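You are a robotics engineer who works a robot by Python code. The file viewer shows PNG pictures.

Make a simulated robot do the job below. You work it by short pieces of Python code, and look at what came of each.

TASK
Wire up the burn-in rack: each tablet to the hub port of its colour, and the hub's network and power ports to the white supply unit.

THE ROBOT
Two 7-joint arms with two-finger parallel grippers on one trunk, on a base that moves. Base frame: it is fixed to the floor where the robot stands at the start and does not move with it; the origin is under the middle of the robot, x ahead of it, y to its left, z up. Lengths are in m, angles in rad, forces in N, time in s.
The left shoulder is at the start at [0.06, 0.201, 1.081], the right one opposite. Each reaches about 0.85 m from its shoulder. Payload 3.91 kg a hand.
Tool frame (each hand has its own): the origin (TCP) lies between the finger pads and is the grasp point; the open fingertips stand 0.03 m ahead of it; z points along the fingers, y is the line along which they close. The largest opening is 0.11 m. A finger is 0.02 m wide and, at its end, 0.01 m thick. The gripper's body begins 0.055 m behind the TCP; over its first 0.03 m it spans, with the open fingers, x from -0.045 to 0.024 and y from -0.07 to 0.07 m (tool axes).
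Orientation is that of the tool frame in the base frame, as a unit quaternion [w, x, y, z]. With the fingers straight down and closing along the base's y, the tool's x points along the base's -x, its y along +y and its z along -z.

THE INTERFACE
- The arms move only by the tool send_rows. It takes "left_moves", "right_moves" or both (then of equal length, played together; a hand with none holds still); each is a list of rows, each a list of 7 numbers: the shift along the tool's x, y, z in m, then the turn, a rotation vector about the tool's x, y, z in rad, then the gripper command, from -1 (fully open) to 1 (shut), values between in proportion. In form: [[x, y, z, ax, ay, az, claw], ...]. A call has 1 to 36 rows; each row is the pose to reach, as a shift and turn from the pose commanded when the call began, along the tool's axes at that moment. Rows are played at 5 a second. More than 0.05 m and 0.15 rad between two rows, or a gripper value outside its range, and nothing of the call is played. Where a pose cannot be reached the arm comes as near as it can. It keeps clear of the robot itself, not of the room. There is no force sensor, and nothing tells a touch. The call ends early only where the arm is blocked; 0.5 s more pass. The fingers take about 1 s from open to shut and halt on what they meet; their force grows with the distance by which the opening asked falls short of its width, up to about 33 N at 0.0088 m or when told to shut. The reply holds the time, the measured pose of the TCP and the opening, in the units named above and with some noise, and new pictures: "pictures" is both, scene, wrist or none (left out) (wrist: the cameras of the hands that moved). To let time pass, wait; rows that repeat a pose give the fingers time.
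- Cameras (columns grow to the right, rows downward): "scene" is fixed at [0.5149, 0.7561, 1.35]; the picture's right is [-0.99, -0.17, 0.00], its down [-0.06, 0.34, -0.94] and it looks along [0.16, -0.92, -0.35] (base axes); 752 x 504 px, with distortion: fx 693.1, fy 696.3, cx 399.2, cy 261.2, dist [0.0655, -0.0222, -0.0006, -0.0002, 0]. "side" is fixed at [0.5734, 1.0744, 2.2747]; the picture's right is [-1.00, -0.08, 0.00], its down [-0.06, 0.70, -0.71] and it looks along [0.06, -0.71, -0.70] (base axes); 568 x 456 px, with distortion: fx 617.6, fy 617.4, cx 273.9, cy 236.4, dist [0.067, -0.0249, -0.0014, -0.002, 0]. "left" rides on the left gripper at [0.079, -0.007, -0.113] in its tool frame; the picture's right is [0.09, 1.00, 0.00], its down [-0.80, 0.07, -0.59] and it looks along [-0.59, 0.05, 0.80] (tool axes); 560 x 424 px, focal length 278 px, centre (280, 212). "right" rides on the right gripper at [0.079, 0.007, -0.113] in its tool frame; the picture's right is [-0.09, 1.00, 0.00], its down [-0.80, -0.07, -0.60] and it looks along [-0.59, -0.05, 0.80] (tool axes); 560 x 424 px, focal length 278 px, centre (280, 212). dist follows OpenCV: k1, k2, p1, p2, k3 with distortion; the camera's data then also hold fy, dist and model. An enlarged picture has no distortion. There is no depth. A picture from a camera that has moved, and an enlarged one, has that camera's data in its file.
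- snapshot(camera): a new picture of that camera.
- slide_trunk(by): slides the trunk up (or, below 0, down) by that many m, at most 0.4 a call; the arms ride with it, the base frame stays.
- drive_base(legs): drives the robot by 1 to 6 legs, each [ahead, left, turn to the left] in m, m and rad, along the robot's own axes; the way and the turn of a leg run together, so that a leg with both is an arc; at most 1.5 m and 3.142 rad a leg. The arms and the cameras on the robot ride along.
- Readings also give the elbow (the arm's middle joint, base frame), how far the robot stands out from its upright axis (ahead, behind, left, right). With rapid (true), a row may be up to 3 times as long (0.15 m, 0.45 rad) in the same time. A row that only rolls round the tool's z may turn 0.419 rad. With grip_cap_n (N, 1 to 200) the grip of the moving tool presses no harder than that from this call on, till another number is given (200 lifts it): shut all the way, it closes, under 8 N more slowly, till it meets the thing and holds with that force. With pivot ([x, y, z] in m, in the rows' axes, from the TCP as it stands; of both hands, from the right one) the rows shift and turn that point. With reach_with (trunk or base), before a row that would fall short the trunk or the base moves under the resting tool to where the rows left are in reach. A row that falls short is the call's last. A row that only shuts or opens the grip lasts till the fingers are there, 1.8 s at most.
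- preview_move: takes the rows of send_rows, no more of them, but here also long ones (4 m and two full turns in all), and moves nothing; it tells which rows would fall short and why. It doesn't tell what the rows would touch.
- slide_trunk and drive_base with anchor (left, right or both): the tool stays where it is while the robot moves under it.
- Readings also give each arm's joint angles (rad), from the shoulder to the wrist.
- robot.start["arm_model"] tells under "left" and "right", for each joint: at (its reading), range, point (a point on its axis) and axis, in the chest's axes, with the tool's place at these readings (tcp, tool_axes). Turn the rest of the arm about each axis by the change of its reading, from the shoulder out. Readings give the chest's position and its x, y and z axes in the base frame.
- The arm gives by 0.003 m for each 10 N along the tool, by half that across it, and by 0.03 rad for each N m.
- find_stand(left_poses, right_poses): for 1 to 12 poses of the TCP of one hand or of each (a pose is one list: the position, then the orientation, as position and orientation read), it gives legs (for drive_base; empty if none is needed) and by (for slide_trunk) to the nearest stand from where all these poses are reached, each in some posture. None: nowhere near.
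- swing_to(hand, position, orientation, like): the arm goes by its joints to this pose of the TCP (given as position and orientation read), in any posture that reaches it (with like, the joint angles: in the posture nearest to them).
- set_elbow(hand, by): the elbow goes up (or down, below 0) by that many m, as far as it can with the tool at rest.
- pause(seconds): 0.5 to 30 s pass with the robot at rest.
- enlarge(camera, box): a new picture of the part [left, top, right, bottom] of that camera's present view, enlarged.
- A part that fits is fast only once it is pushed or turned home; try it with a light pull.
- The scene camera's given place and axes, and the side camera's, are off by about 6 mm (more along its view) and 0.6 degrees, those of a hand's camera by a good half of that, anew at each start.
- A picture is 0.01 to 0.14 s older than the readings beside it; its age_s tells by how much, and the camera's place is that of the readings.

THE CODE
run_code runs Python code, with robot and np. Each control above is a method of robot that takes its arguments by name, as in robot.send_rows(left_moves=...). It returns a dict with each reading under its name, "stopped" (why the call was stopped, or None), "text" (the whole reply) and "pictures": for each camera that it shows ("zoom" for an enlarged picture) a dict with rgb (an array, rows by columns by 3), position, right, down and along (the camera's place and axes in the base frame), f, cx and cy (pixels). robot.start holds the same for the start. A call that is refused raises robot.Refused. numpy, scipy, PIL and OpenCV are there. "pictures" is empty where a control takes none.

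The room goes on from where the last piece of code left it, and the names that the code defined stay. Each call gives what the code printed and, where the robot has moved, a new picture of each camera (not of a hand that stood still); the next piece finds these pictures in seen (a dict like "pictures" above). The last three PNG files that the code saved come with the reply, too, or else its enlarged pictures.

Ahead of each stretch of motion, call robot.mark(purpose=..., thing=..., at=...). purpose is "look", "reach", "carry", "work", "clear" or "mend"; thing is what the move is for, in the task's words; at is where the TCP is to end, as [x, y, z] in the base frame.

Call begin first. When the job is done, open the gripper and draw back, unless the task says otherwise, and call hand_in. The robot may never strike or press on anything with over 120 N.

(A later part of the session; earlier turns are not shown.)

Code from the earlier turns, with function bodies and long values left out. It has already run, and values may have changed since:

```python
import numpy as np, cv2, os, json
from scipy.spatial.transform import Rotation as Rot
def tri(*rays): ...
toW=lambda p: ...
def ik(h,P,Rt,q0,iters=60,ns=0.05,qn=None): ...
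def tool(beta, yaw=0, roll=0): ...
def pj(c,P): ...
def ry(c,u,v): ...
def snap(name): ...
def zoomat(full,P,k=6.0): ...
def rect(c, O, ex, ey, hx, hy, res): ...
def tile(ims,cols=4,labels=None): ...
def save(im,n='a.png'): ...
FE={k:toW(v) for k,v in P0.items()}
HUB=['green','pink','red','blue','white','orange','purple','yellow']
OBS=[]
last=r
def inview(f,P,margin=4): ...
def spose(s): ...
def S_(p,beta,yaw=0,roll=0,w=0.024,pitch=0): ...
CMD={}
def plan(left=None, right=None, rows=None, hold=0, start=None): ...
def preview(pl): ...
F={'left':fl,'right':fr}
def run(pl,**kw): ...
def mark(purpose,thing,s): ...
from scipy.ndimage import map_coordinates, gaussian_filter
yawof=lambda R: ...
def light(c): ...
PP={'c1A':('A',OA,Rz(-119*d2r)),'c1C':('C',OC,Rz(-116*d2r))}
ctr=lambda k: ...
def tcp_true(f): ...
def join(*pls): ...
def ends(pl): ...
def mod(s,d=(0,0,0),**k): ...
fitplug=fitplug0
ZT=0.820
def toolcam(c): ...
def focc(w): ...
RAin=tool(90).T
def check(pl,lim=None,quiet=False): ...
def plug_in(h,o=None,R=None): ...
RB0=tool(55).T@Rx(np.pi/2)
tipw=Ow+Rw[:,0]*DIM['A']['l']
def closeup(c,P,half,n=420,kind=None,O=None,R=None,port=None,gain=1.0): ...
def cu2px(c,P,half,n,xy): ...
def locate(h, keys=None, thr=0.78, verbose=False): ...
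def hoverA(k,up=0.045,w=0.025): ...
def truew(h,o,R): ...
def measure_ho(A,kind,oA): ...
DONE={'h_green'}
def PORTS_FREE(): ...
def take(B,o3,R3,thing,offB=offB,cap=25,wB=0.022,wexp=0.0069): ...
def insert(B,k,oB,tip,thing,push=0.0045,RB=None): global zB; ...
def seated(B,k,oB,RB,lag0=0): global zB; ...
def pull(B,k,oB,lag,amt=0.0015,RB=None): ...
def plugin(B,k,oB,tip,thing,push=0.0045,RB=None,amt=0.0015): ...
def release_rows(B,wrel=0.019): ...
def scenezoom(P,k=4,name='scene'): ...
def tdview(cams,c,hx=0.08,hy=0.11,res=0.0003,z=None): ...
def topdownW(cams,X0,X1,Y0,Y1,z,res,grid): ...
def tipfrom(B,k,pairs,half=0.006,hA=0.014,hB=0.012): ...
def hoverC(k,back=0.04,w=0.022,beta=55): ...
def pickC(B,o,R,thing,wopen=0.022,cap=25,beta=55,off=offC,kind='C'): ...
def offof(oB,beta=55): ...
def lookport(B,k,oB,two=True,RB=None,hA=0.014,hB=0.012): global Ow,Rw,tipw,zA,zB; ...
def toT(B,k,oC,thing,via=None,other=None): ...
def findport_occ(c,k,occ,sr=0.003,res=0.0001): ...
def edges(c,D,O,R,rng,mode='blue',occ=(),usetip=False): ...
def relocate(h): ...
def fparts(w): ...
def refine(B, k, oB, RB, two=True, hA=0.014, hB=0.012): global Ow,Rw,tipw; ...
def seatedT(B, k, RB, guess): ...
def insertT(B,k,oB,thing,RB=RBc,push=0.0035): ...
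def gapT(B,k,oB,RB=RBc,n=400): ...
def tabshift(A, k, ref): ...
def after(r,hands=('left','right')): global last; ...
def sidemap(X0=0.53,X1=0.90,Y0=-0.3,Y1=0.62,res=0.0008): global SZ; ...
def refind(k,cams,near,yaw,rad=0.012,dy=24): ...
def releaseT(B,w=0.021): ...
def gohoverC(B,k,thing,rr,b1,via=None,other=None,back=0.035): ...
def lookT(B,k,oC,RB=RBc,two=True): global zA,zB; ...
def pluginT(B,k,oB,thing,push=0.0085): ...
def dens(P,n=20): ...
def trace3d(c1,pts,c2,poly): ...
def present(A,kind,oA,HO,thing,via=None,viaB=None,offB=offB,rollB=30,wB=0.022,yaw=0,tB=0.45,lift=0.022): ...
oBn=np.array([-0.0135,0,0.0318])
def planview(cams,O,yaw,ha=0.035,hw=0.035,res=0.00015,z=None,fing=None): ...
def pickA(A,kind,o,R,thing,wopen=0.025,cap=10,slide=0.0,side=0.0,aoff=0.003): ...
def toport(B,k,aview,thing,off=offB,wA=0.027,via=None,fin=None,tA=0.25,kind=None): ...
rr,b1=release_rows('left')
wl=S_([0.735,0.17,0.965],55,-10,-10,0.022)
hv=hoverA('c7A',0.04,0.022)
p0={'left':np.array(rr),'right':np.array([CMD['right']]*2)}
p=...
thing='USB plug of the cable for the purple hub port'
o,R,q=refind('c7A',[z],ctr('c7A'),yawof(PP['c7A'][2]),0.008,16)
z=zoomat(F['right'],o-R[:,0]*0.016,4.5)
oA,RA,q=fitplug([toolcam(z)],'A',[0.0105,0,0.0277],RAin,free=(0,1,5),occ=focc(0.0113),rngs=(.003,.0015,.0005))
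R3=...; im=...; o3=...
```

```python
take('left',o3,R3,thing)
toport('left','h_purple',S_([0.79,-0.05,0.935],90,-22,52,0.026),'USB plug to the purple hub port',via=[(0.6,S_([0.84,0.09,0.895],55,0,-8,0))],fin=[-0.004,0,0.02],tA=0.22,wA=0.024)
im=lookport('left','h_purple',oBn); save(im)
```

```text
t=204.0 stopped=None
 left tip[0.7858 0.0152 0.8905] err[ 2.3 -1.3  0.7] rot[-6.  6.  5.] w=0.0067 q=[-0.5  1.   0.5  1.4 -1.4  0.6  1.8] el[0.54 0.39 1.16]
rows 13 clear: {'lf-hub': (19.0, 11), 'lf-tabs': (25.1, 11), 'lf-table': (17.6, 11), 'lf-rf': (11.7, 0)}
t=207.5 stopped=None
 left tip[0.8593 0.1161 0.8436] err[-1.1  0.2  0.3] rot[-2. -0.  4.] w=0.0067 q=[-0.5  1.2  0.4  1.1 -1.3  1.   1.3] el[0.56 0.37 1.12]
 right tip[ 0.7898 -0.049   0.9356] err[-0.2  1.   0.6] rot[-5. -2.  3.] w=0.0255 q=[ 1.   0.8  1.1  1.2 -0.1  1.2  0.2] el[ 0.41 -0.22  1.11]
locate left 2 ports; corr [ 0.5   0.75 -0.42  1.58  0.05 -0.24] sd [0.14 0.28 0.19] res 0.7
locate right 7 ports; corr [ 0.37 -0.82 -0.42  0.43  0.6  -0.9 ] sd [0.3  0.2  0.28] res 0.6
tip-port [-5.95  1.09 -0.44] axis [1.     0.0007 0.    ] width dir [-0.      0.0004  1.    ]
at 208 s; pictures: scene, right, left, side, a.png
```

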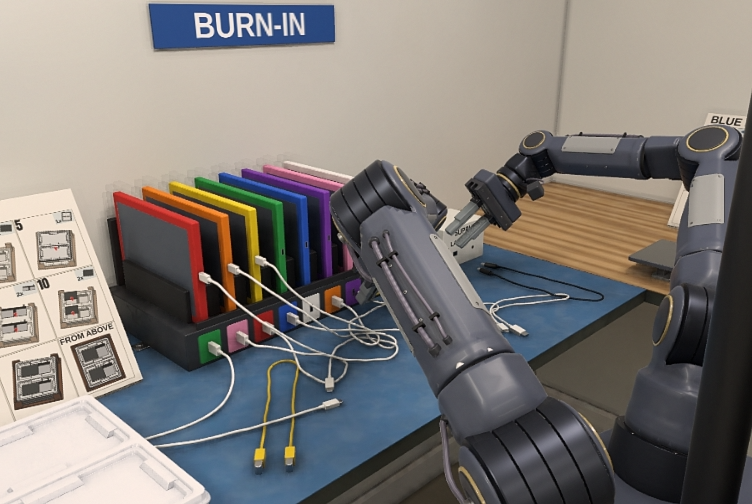

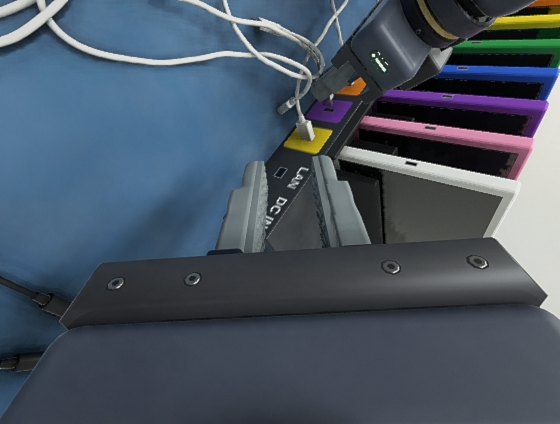

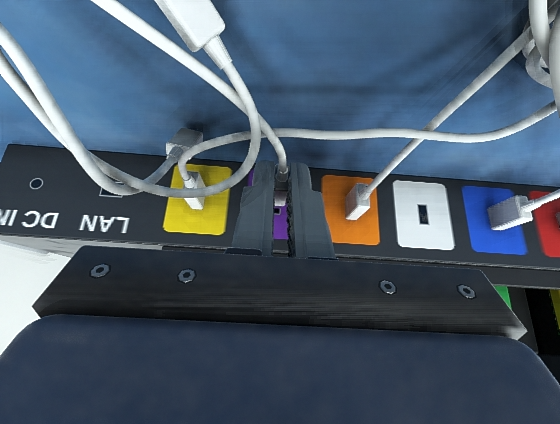

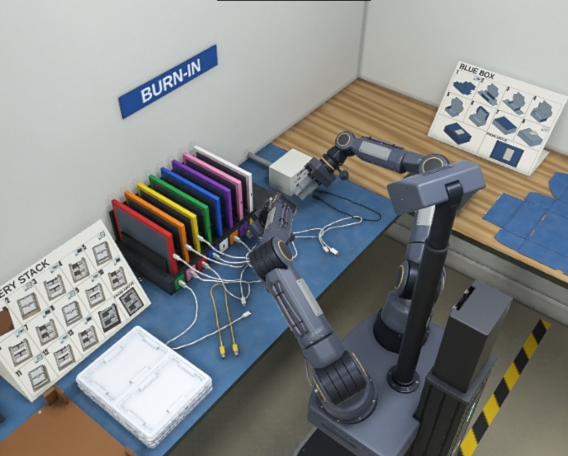

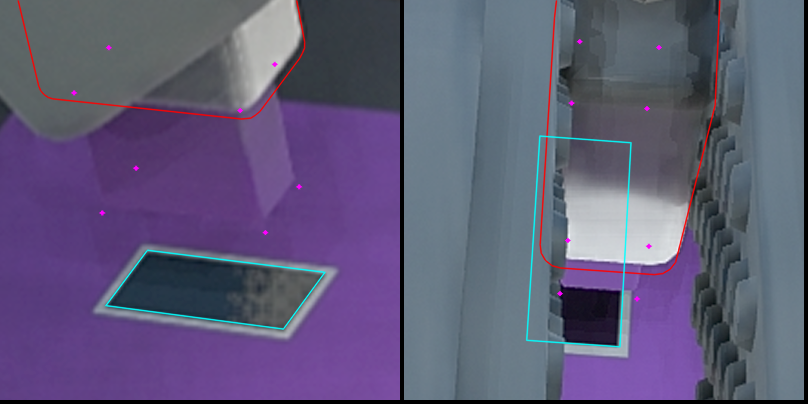

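```python
t,oB=tipfrom('left','h_purple',[((294,179),(638,290)),((264,222),(560,285))])
ok=plugin('left','h_purple',oB,t,'USB plug into the purple hub port')
save(sidemap(Y0=-0.33,Y1=0.45),'b.png')
```

```text
[-6.43  3.39  5.25] 0.04
[-6.68 -1.12  5.47] 0.14
tip-port [-6.56  1.13 -0.64] in hand [-0.0129  0.      0.0316]
t=209.9 stopped=None
 left tip[0.8749 0.1146 0.844 ] err[-5.1 -1.   0.2] rot[-3.  6.  1.] w=0.0067 q=[-0.4  1.2  0.4  1.  -1.3  1.   1.2] el[0.57 0.36 1.11]
locate left 2 ports; corr [ 0.58  0.96 -0.27  1.23  0.   -0.13] sd [0.13 0.27 0.18] res 0.5
front-port [ 0.14 -0.16 -0.12] lag 4.4
t=210.6 stopped=None
 left tip[0.8756 0.1153 0.8433] err[ 1.4 -0.3 -0.6] rot[-4. -1.  1.] w=0.0067 q=[-0.4  1.2  0.4  1.  -1.3  1.   1.2] el[0.57 0.37 1.12]
locate left 2 ports; corr [-0.02  0.37  0.36  0.4  -0.07 -0.04] sd [0.13 0.26 0.18] res 0.2
front-port [ 0.16 -0.11 -0.15] lag -1.4
FAST
at 211 s; pictures: scene, left, side, a.png, b.png
```

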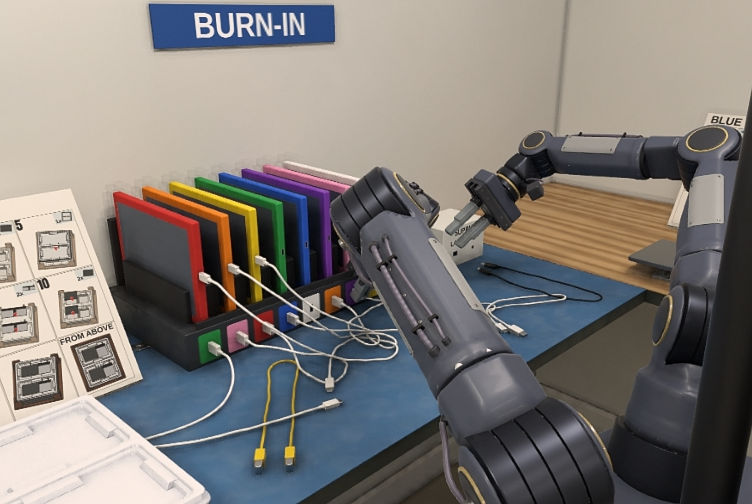

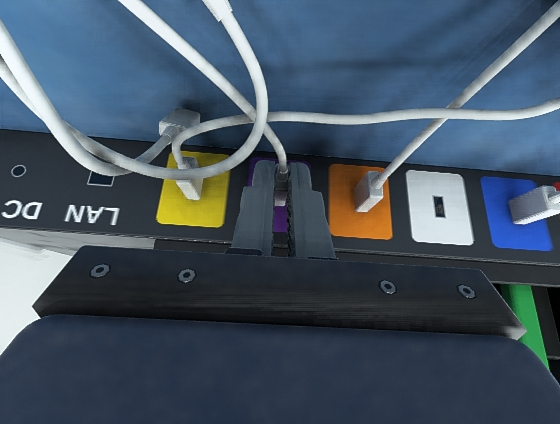

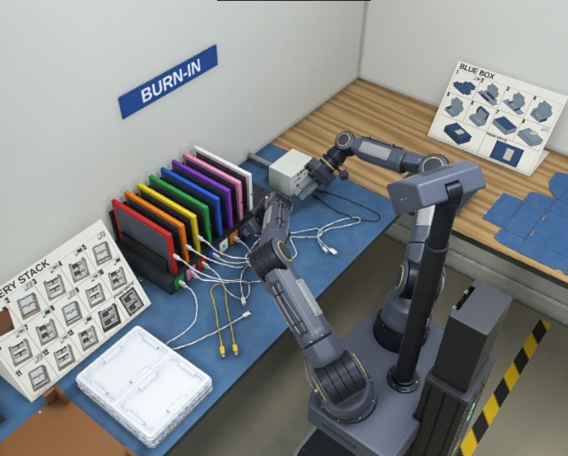

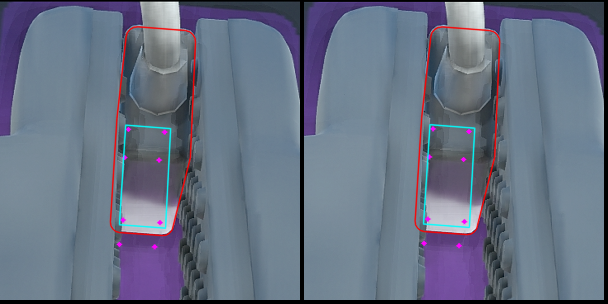

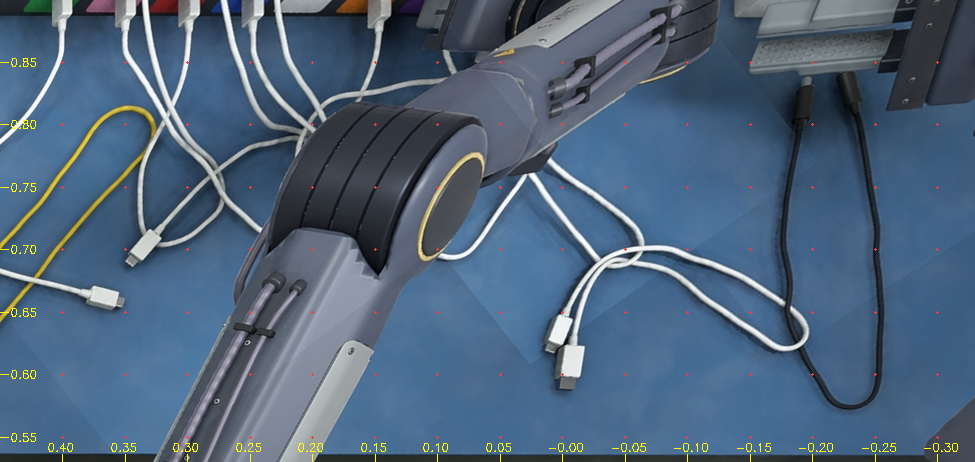

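```python
refind('c8A',SZ,[0.61,-0.007],172,0.012,20)
rr,b1=release_rows('left'); wl=S_([0.70,0.30,0.985],55,-25,-10,0.022); hv=hoverA('c8A',0.04,0.022); hv[4]=hv[4]%360
p0={'left':np.array(rr),'right':np.array([CMD['right']]*2)}
p=plan(left=[(0.08,mod(rr[-1],[-0.008,0,0.035])),(0.22,mod(rr[-1],[-0.035,0.02,0.115])),(0.5,wl)],right=[(0.4,S_([0.70,-0.07,0.945],90,45,15,0.022)),(0.8,mod(hv,[0.01,-0.01,0.04],yaw=hv[4]-30)),(1.0,hv)],start=ends(p0),hold=1); check(p)
print(preview(join(p0,p))['text'])
```

```text
c8A [ 0.5984 -0.0034  0.8238] 172.0 (1.15, 21, 0.33)
rows 35 clear: {'lf-hub': (5.7, 0), 'lf-tabs': (11.8, 0), 'lf-table': (25.5, 0)}
every row is in reach
at 211 s; pictures: scene, side
```

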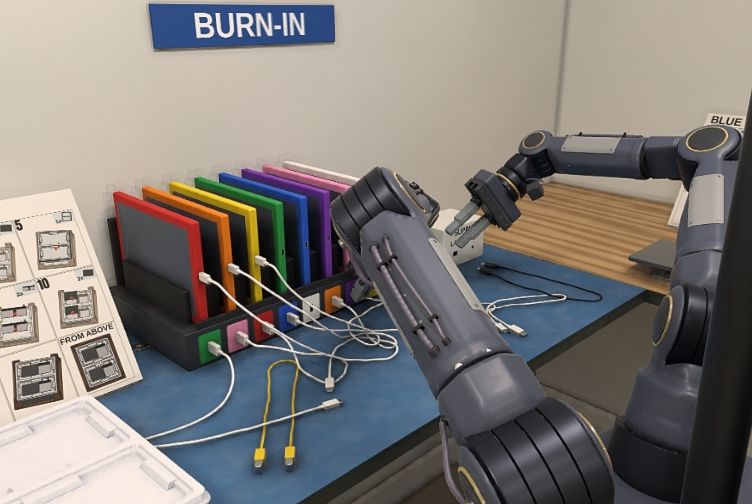

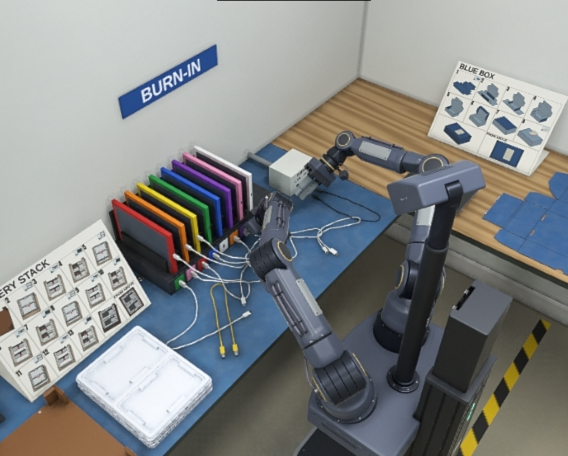

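```python
thing='USB plug of the cable for the white hub port'; mark('reach',thing,hv); run(join(p0,p))
z=zoomat(F['right'],ctr('c8A'),3.5); o,R,q=refind('c8A',[z],ctr('c8A'),172,0.008,16); locate('left',PORTS_FREE())
C0=np.array([0.79,0.06,0.85]); zs=zoomat(snap('side'),C0,5.5); zc=zoomat(snap('scene'),C0,4.5); zl=zoomat(F['left'],C0,3)
save(tile([planview(z,o,yawof(R),fing=[(-.007,.013,.011,.021),(-.007,.013,-.011,-.021)]),zs['rgb'],zl['rgb'],zc['rgb']],2))
```

```text
t=219.7 stopped=None
 left tip[0.7001 0.3001 0.9841] err[ 0.1  0.1 -0.9] rot[-4. -2.  2.] w=0.0220 q=[ 0.4  0.3  0.9  1.9 -0.6  0.7  0.4] el[0.37 0.59 1.25]
 right tip[ 0.594  -0.0029  0.8604] err[-1.4  0.1 -1.1] rot[-3.  2. -6.] w=0.0223 q=[ 1.1  0.7  1.6  2.  -1.   1.5 -2.2] el[ 0.38 -0.23  1.12]
c8A [ 0.5944 -0.0029  0.8238] 176.3 (1.14, 83, 0.59)
locate left 8 ports; corr [-0.22  0.1   0.22  0.59  0.06 -0.28] sd [0.43 0.23 0.34] res 1.2
at 220 s; pictures: scene, right, left, side, a.png
```

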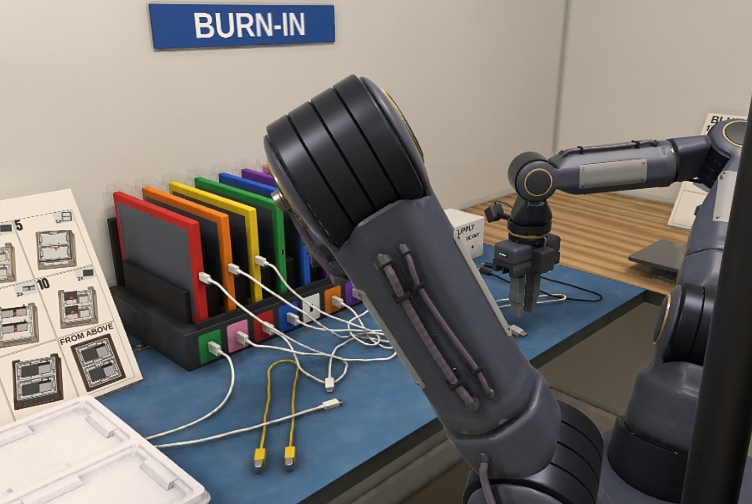

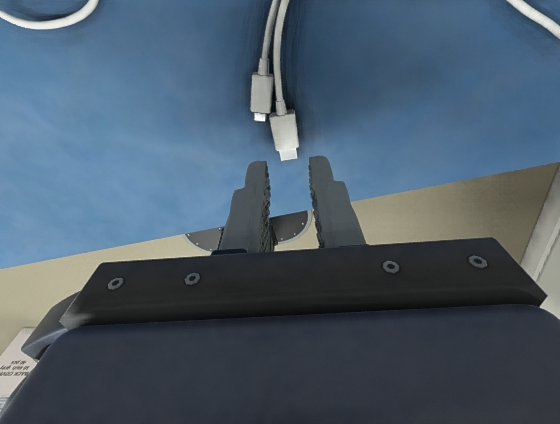

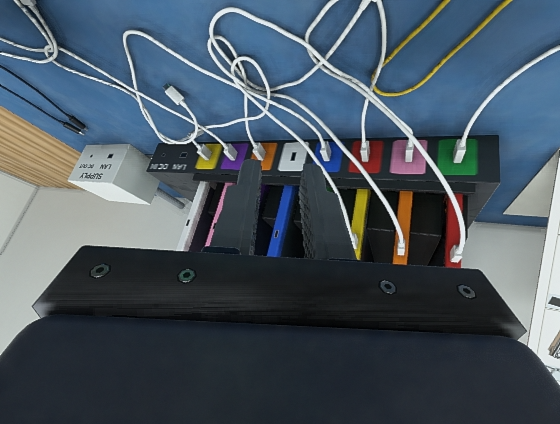

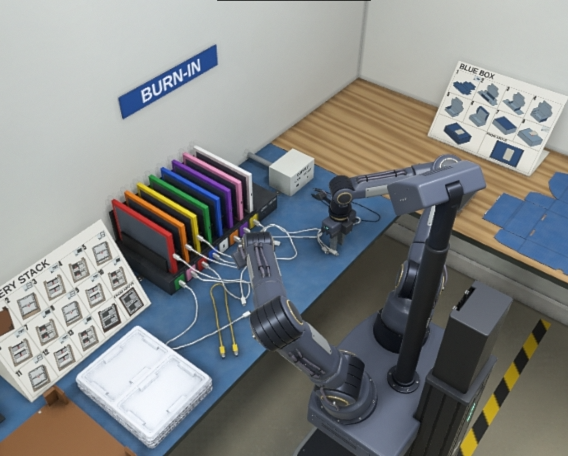

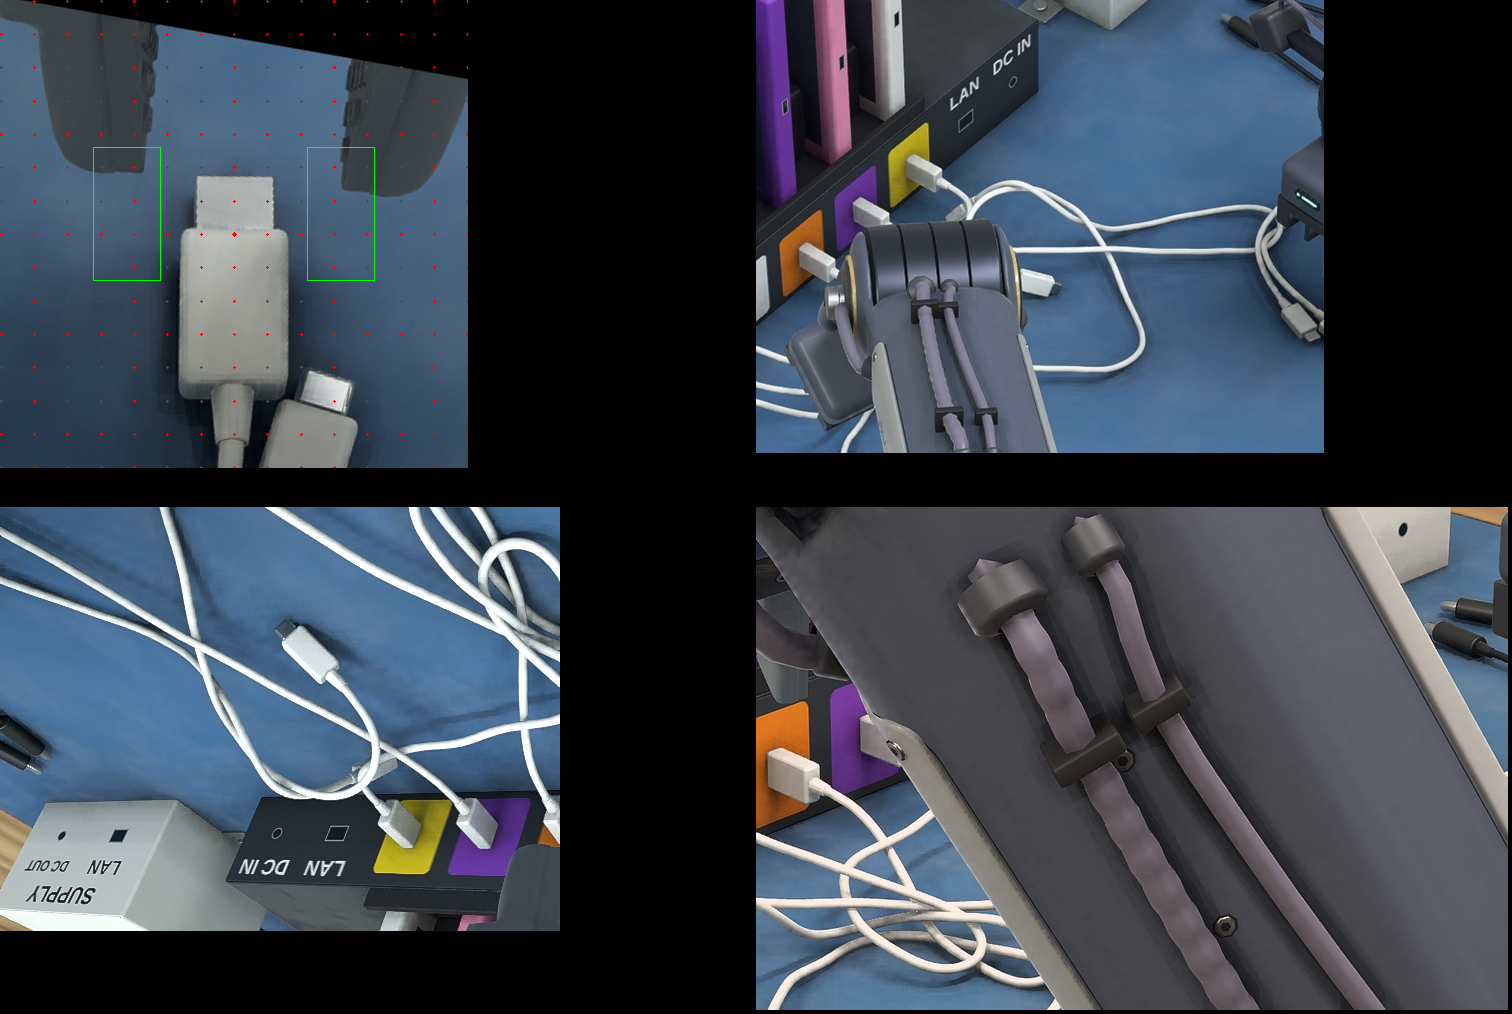

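```python
oA=pickA('right','A',o,R,thing,wopen=0.0223)
o3,R3,im=present('right','A',oA,np.array([0.725,0.085,ZT+0.09]),thing,tB=0.55,via=[(0.52,S_([0.645,0.045,0.885],90,85,12,0))],viaB=[(0.86,S_([0.68,0.14,0.955],55,-5,-25,0.022))]); save(im,'b.png')
```

```text
t=222.0 stopped=None
 right tip[ 0.591  -0.0032  0.821 ] err[-1.1 -0.7 -0.5] rot[-1. -1.  9.] w=0.0155 q=[ 1.1  0.8  1.5  2.1 -1.1  1.4 -2.2] el[ 0.39 -0.23  1.1 ]
in hand [0.0023 0.     0.0277] (91, 0.77)
rows 35 clear: {'rf-table': (7.1, 0), 'lf-rf': (13.8, 33)}
t=229.3 stopped=None
 left tip[0.696  0.0929 0.9242] err[ 0.6 -1.1 -1.5] rot[-5. -0.  1.] w=0.0220 q=[-0.5  0.7  0.5  1.8 -1.4  0.6  2. ] el[0.47 0.45 1.23]
 right tip[0.7268 0.0879 0.9107] err[-0.5  0.9  1.8] rot[ 1. -1.  1.] w=0.0155 q=[ 0.9  0.8  1.   1.5  0.   1.2 -0. ] el[ 0.44 -0.21  1.1 ]
locate right 1 ports; corr [ 0.68 -0.59 -0.67 -0.25  0.18 -0.42] sd [0.66 0.77 0.38] res 0.2
locate left 1 ports; corr [ 0.3   0.75  1.35  0.26 -0.56  0.27] sd [0.84 0.43 0.51] res 0.3
held [0.0022 0.     0.0277] (47, 0.15) world [0.725  0.0844 0.9116] [-0.1 -1.1 59.5] (68, 0.39) shift [-0.3 -0.9  0.5]
at 229 s; pictures: scene, right, left, side, a.png, b.png
```

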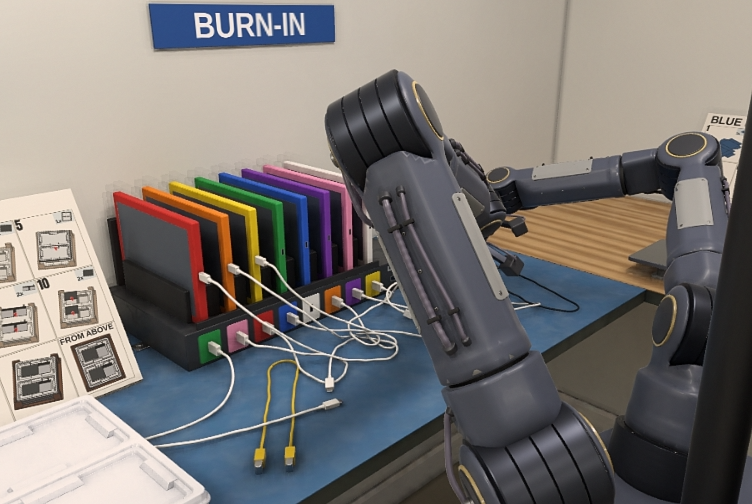

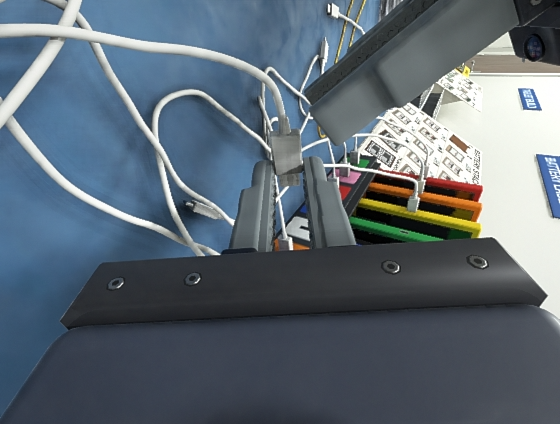

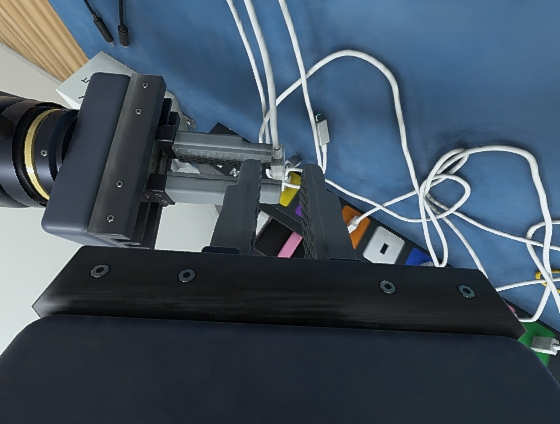

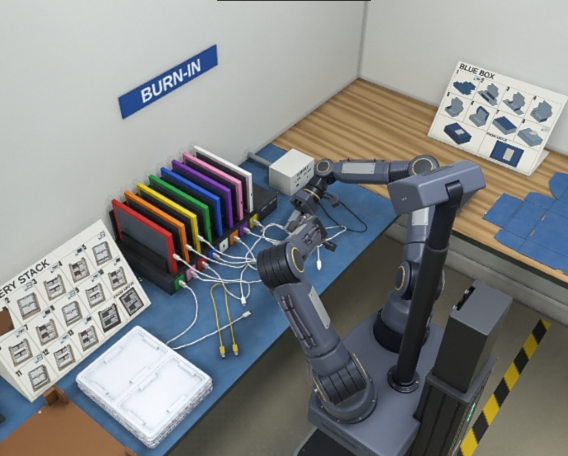

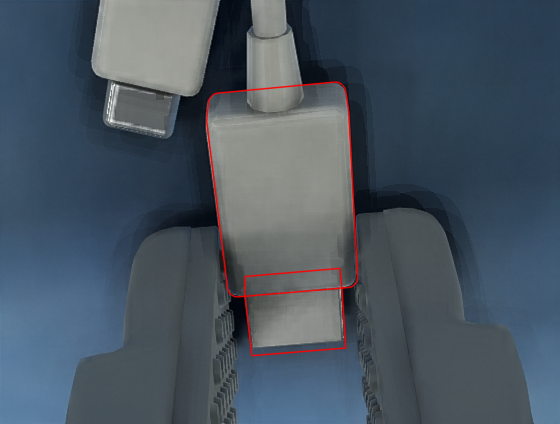

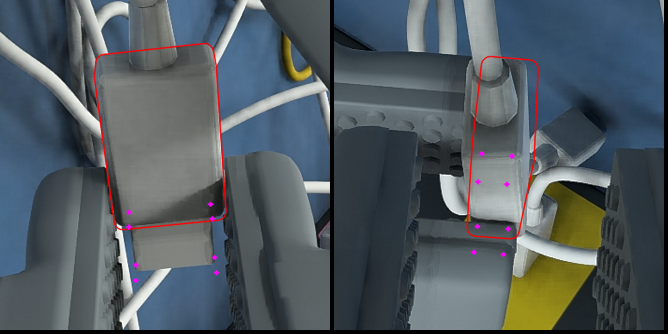

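```python
take('left',o3+R3[:,2]*0.0006,R3,thing)
toport('left','h_white',S_([0.76,0.02,0.955],90,-22,50,0.026),'USB plug to the white hub port',via=[(0.5,S_([0.795,0.165,0.925],55,0,-10,0)),(0.68,S_([0.848,0.21,0.9],55,0,0,0))],fin=[-0.004,0,0.022],tA=0.18)
im=lookport('left','h_white',oBn); save(im)
```

```text
t=231.9 stopped=None
 left tip[0.7123 0.0813 0.9057] err[-0.3  0.7 -0.6] rot[1. 2. 4.] w=0.0066 q=[-0.5  0.7  0.4  1.7 -1.5  0.6  2. ] el[0.49 0.44 1.22]
rows 14 clear: {'lf-hub': (18.7, 12), 'lf-tabs': (24.9, 12), 'lf-table': (17.6, 12), 'lf-rf': (5.6, 0)}
t=235.8 stopped=None
 left tip[0.8598 0.2147 0.8439] err[-0.9 -1.1  0.5] rot[-5.  3. -2.] w=0.0066 q=[-0.3  1.   0.4  1.4 -1.3  0.8  1.2] el[0.55 0.44 1.16]
 right tip[0.7617 0.0206 0.9559] err[1.7 0.6 0.9] rot[ 0. -7.  0.] w=0.0274 q=[1.  0.6 1.  1.5 0.  1.  0.2] el[ 0.39 -0.19  1.16]
no ports seen by left
locate right 5 ports; corr [-0.28  0.   -0.05  1.62  0.82  0.09] sd [0.44 0.32 0.32] res 1.8
tip-port [-6.22 -1.13  0.2 ] axis [ 1.     -0.0059 -0.0026] width dir [0.0027 0.0053 1.    ]
at 236 s; pictures: scene, right, left, side, a.png
```

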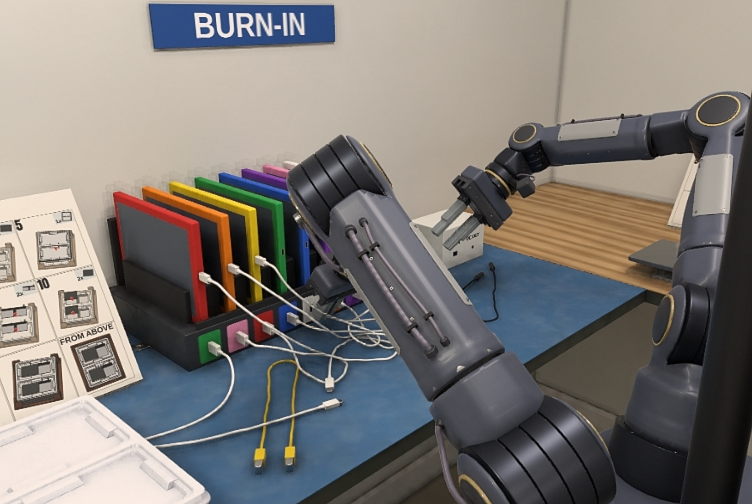

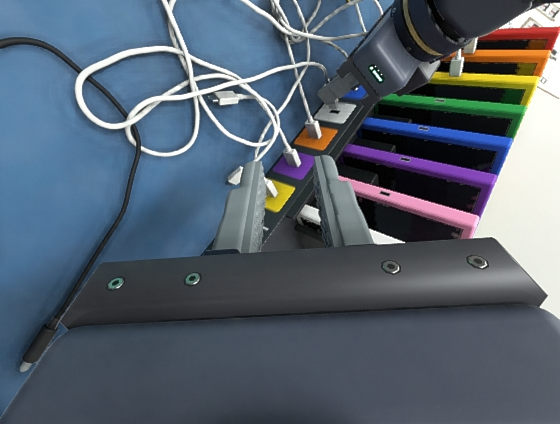

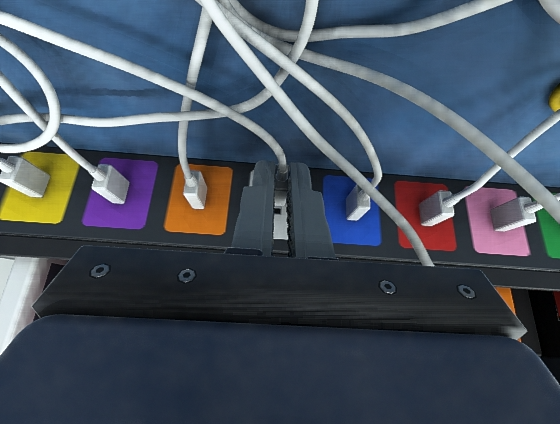

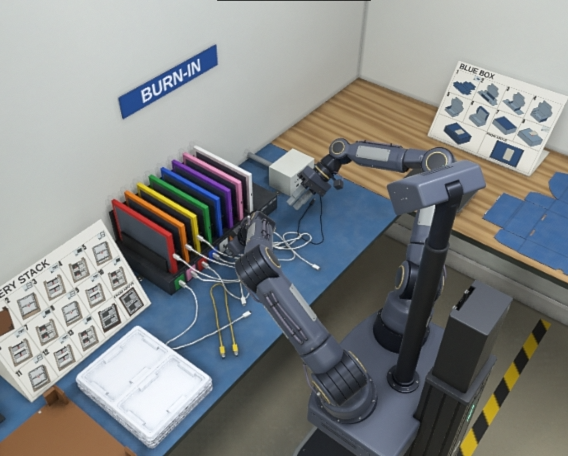

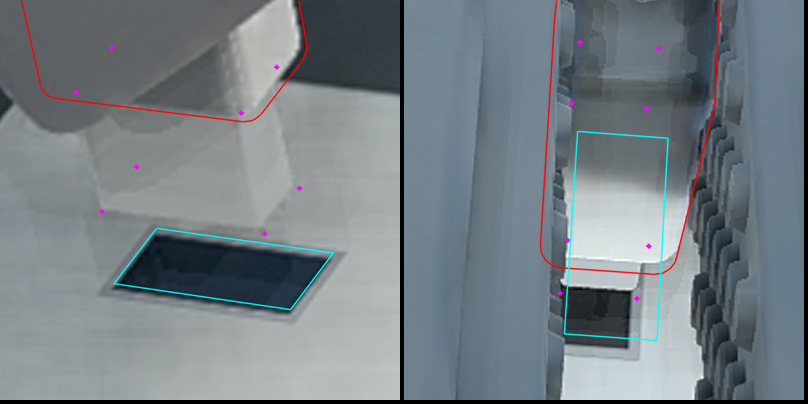

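```python
pxs=[(cu2px(zA,tipw,0.014,400,a),cu2px(zB,tipw,0.012,400,(b[0]-404,b[1]))) for a,b in [((293,185),(639,290)),((262,227),(561,285))]]
def findlabel(c,k,res=0.0001):
    hx,hy=0.024,0.029; im=rect(c,FE[k],[0,-1,0],[0,0,-1],hx,hy,res).astype(np.float32); g=gaussian_filter(im.max(2),1); H,Wd=g.shape; cx,cy=Wd//2,H//2; out={}
    for nm,ax_,sg,d0,span in (('l',1,-1,0.019,0.018),('r',1,1,0.019,0.018),('t',0,-1,0.024,0.013),('b',0,1,0.024,0.013)):
        offs=np.arange(-int(span/res),int(span/res),4); rr=np.arange(int((d0-0.0035)/res),int((d0+0.0035)/res)); v=[]
        for o_ in offs:
            pr=g[cy+o_,cx+sg*rr] if ax_==1 else g[cy+sg*rr,cx+o_]
            if pr.min()<=0: continue
            d=pr[:-6]-pr[6:]; i=d.argmax()
            if d[i]>35 and pr[min(i+9,len(pr)-1)]<95 and 2<i<len(d)-3:
                w=np.maximum(d[i-2:i+3]-d[i]*.6,0); v.append((rr[3:-3][i-2:i+3]*w).sum()/w.sum()*res)
        if len(v)>0.35*len(offs):
            v=np.array(v); m=np.median(v)
            if (abs(v-m)<0.00025).sum()>0.33*len(offs): out[nm]=sg*(np.mean(v[abs(v-m)<0.00025])-d0)
    xs=[out[n] for n in 'lr' if n in out]; ys=[out[n] for n in 'tb' if n in out]
    if not xs or not ys: return None
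    Q=FE[k]+[0,-np.mean(xs),-np.mean(ys)]; return Q,out,pj(c,Q)
def labels(h,skip=(),verbose=False):
    f=F[h]; n=0
    for k in ['h_'+j for j in HUB]:
        if k in skip or not inview(f,FE[k],10): continue
        dist=np.linalg.norm(FE[k]-f['pn']); c=zoomat(f,FE[k],float(np.clip(424*dist/278/0.068,2,6))); r_=findlabel(c,k)
        if r_:
            OBS.append((light(c),k,r_[2],1.5)); n+=1
            if verbose: print(k,{a:round(b*1000,2) for a,b in r_[1].items()})
    return n
_locate=locate
def locate(h,keys=None,thr=0.78,verbose=False,lab=True):
    if lab and not any((o[0]['name'],o[0]['pid'])==(h,F[h]['pid']) for o in OBS): labels(h,[k for k in FE if k not in DONE],verbose)
    return _locate(h,keys,thr,verbose)
locate('left',['h_lan'],verbose=True)
Ow,Rw=plug_in('left',oBn,RB0); tipw=Ow+Rw[:,0]*0.009
T_=[tri(ry(zA,*a),ry(zB,*b)) for a,b in pxs]; print([(np.round((P-FE['h_white'])*1000,2),round(e[0]*1000,2)) for P,e in T_])
t=np.mean([P for P,e in T_],0)-[0,0,0.006]; p_,R_=tcp_true(F['left']); oB=R_.T@(t-Rw[:,0]*0.009-p_); print((t-FE['h_white'])*1000,oB)
Ow,Rw=plug_in('left',oB,RB0); save(tile([closeup(zA,t,0.014,300,'A',Ow,Rw,'h_white'),closeup(zB,t,0.012,300,'A',Ow,Rw,'h_white')],2))
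```

```text
h_pink {'l': np.float64(1.33), 'r': np.float64(1.42), 't': np.float64(0.05), 'b': np.float64(-0.41)}
h_red {'l': np.float64(1.42), 'r': np.float64(1.64), 't': np.float64(0.05), 'b': np.float64(-0.49)}
h_blue {'l': np.float64(1.76), 't': np.float64(-0.0), 'b': np.float64(-0.49)}
h_orange {'l': np.float64(1.99), 'r': np.float64(2.01), 't': np.float64(-0.02), 'b': np.float64(-0.61)}
h_purple {'l': np.float64(1.72), 'r': np.float64(1.82), 't': np.float64(-0.07), 'b': np.float64(-0.62)}
h_yellow {'l': np.float64(1.91), 'r': np.float64(1.94), 'b': np.float64(-0.69)}
[]
locate left 6 ports; corr [ 0.3   1.75 -0.44  0.9   0.07 -0.34] sd [0.12 0.22 0.18] res 1.2
[(array([-4.75,  3.01,  4.65]), 0.18), (array([-5.12, -1.57,  4.92]), 0.08)]
[-4.9344  0.7192 -1.2171] [-0.0138  0.0001  0.0332]
at 236 s; pictures: a.png
```

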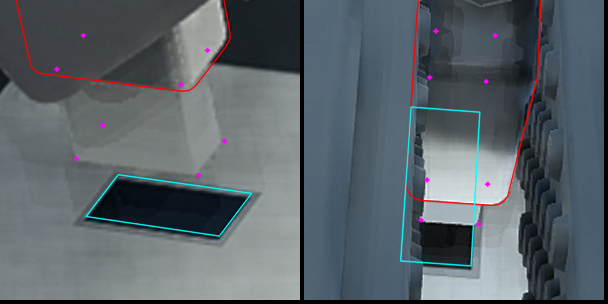

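```python
ok=plugin('left','h_white',oB,t+[-0.0003,0,0.0001],'USB plug into the white hub port')
```

```text
t=237.8 stopped=None
 left tip[0.8746 0.2137 0.8436] err[-4.4 -1.8 -0.9] rot[4. 8. 4.] w=0.0066 q=[-0.3  1.   0.4  1.3 -1.3  0.9  1.2] el[0.55 0.44 1.15]
locate left 6 ports; corr [-0.04  2.04  0.84  0.88 -0.15 -0.5 ] sd [0.11 0.21 0.17] res 1.7
front-port [ 0.53  0.12 -0.22] lag 4.3
t=238.5 stopped=None
 left tip[0.8753 0.2153 0.844 ] err[ 2.1 -0.3 -0.5] rot[1. 0. 3.] w=0.0066 q=[-0.3  1.   0.4  1.3 -1.3  0.9  1.2] el[0.55 0.44 1.16]
locate left 6 ports; corr [-0.62  0.52  0.27  1.24 -0.01 -0.39] sd [0.11 0.21 0.17] res 2.2
front-port [ 0.62  0.22 -0.3 ] lag -1.5
FAST
at 239 s; pictures: scene, left, side, a.png
```

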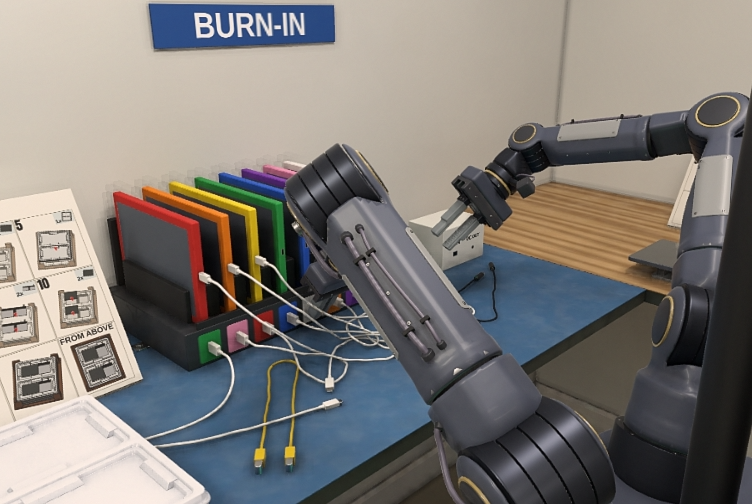

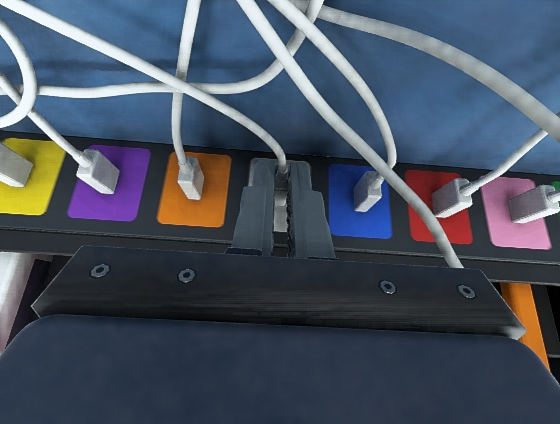

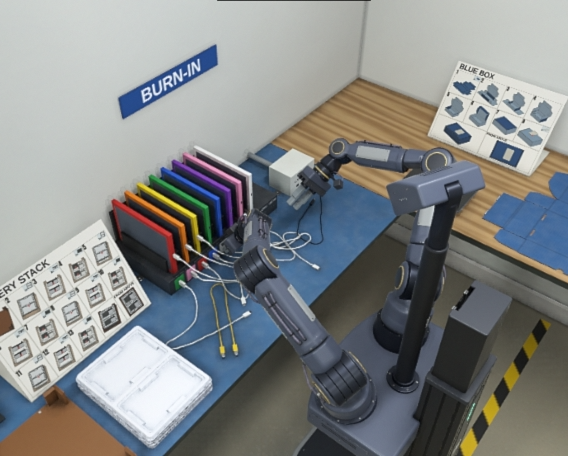

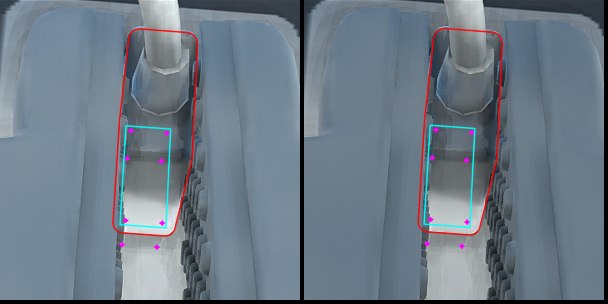

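```python
im=sidemap(Y0=-0.33,Y1=0.62); refind('c1C',SZ,[0.662,0.368],-100,0.012,24)
g=hoverC('c1C',0.0); print(g)
ch=toW(last['chest position']); P,Rt=spose(g); q=np.array(last['right_joint angles'])
for a in np.linspace(0,1,8)[1:]:
    s=CMD['right']*(1-a)+g*a; P,Rt=spose(s); q,e,er,mg,pts=ik('right',P-ch,Rt,q,30)
print(q,e,er,mg,pts[3]+ch,pts[5]+ch); save(im)
```

```text
c1C [0.6583 0.3578 0.8233] -104.3 (1.22, 23, 0.25)
[   0.6604    0.3658    0.8265   55.     -104.2922    0.        0.        0.022 ]
[-1.0214  1.4477 -0.617   0.6877  0.037   1.8532  2.5075] 3.188872858294072e-16 2.3218269329956266e-16 0.15397708818732014 [0.4605 0.3004 1.0862] [0.6937 0.4965 1.0189]
at 239 s; pictures: a.png
```

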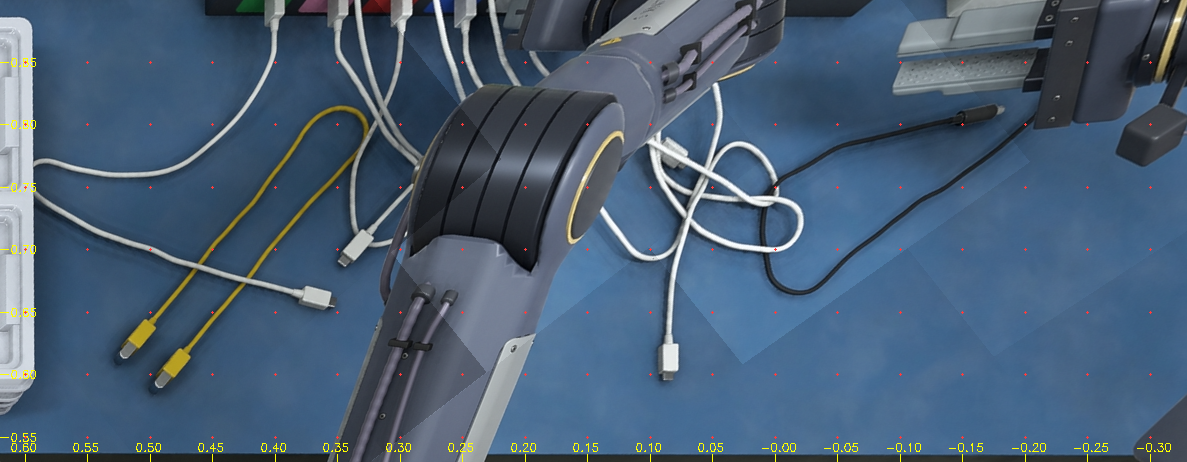

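```python
offBC=np.array([-0.0132,0,-0.006]); oCn=tool(55).T@(-offBC)+[0,0,.03]; print(oCn)
rr,b1=release_rows('left'); hv=hoverA('c1C',0.04,0.022); wr=S_([0.705,0.15,0.975],55,0,15,0.02)
p0={'left':np.array(rr),'right':np.array([CMD['right']]*2)}
p=plan(left=[(0.1,mod(rr[-1],[-0.008,0,0.035])),(0.26,mod(rr[-1],[-0.04,0.01,0.12],yaw=-4)),(0.7,S_([0.68,0.36,0.94],82,-72,0,0.022)),(1.0,hv)],right=[(0.4,CMD['right']),(1.0,wr)],start=ends(p0),hold=1); check(p)
thing="small plug of the green tablet's cable"; mark('reach',thing,hv); run(join(p0,p))
z=zoomat(F['left'],ctr('c1C'),4); o,R,q=refind('c1C',[z],ctr('c1C'),-104,0.008,12); assert q[0]>1.05
oA=pickA('left','C',o,R,thing,wopen=0.022,aoff=0.004)
```

```text
[-0.0143  0.      0.0327]
rows 27 clear: {'lf-hub': (6.7, 0), 'lf-tabs': (12.8, 0), 'lf-table': (26.5, 0)}
t=246.9 stopped=None
 left tip[0.6564 0.3519 0.8592] err[-1.2 -2.9 -1.8] rot[ 4. -1. -0.] w=0.0220 q=[ 0.3  0.7  1.   1.8 -0.9  1.3 -0.8] el[0.48 0.6  1.17]
 right tip[0.7037 0.1511 0.9766] err[-1.3  1.1  1.6] rot[-0. -4.  1.] w=0.0205 q=[ 0.3  0.2  0.8  2.  -0.8  0.6  0.9] el[ 0.34 -0.08  1.26]
c1C [0.6567 0.3566 0.8233] -103.5 (1.22, 90, 0.2)
t=249.4 stopped=None
 left tip[0.655  0.3545 0.8208] err[-1.7  0.9 -0.7] rot[-7.  2. -1.] w=0.0118 q=[ 0.3  0.7  0.9  1.8 -0.9  1.2 -0.8] el[0.5  0.6  1.16]
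in hand [ 0.0034 -0.0001  0.0282] (79, 0.63)
at 249 s; pictures: scene, right, left, side, a.png
```

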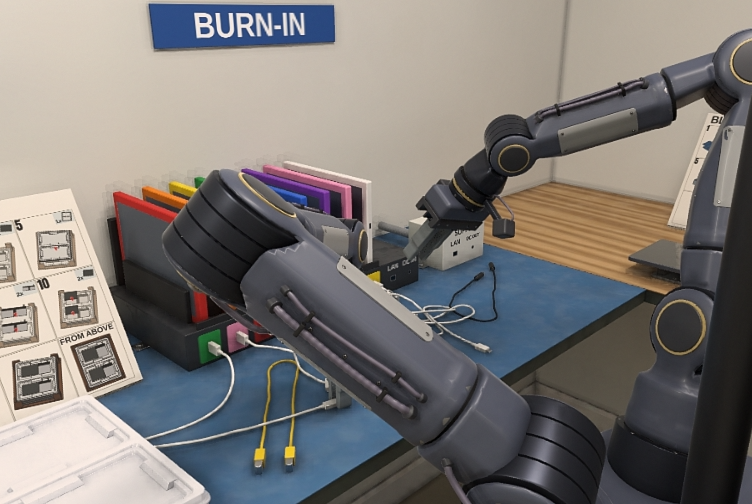

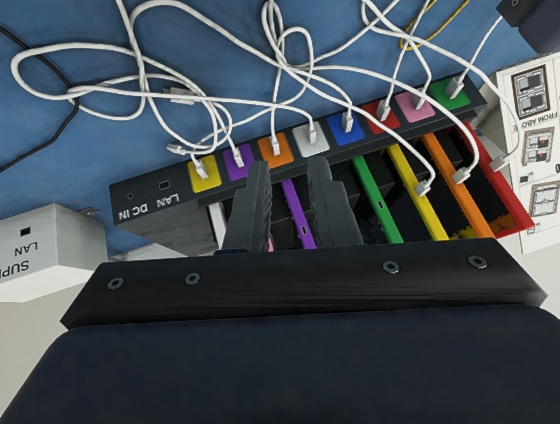

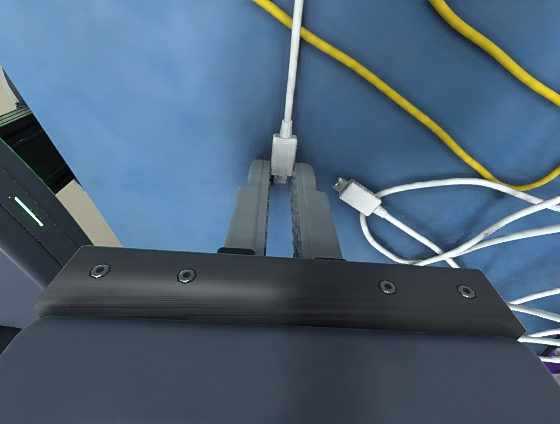

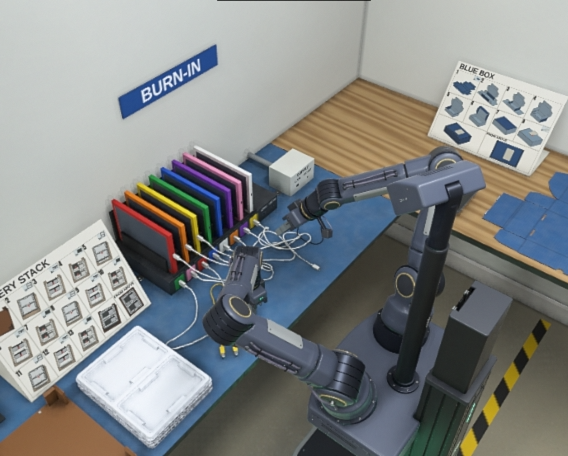

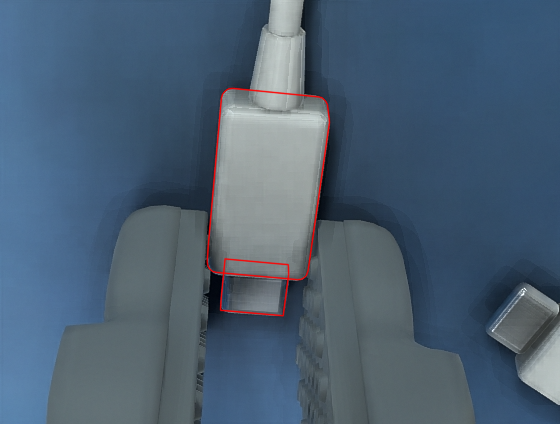

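```python
o3,R3,im=present('left','C',oA,np.array([0.735,0.355,0.97]),thing,offB=offBC,wB=0.0205,tB=0.5,via=[(0.55,S_([0.685,0.365,0.92],90,-52,-18,0))]); save(im)
```

```text
rows 26 clear: {'lf-table': (4.9, 0), 'lf-rf': (15.2, 23)}
t=255.8 stopped=None
 left tip[0.7379 0.3523 0.9702] err[-0.5 -1.1  1.2] rot[ 1. -0. -6.] w=0.0118 q=[0.7 0.7 0.9 1.5 0.2 1.2 0. ] el[0.45 0.67 1.15]
 right tip[0.7037 0.3458 0.988 ] err[-0.9  0.1  1.9] rot[-5.  2.  0.] w=0.0205 q=[-0.2  0.5  0.7  1.8 -1.2  0.7  1.7] el[ 0.45 -0.02  1.24]
locate left 7 ports; corr [ 0.38  0.56 -0.42  0.6   0.09 -0.31] sd [0.47 0.42 0.34] res 0.9
locate right 8 ports; corr [ 0.85 -0.08 -0.83  0.91  0.12  0.13] sd [0.35 0.34 0.36] res 1.0
held [ 0.0034 -0.0002  0.0282] (58, 0.29) world [0.7347 0.3547 0.9708] [ -1.1  -0.7 -62.2] (60, 0.14) shift [-0.2  0.3 -0. ]
at 256 s; pictures: scene, right, left, side, a.png
```

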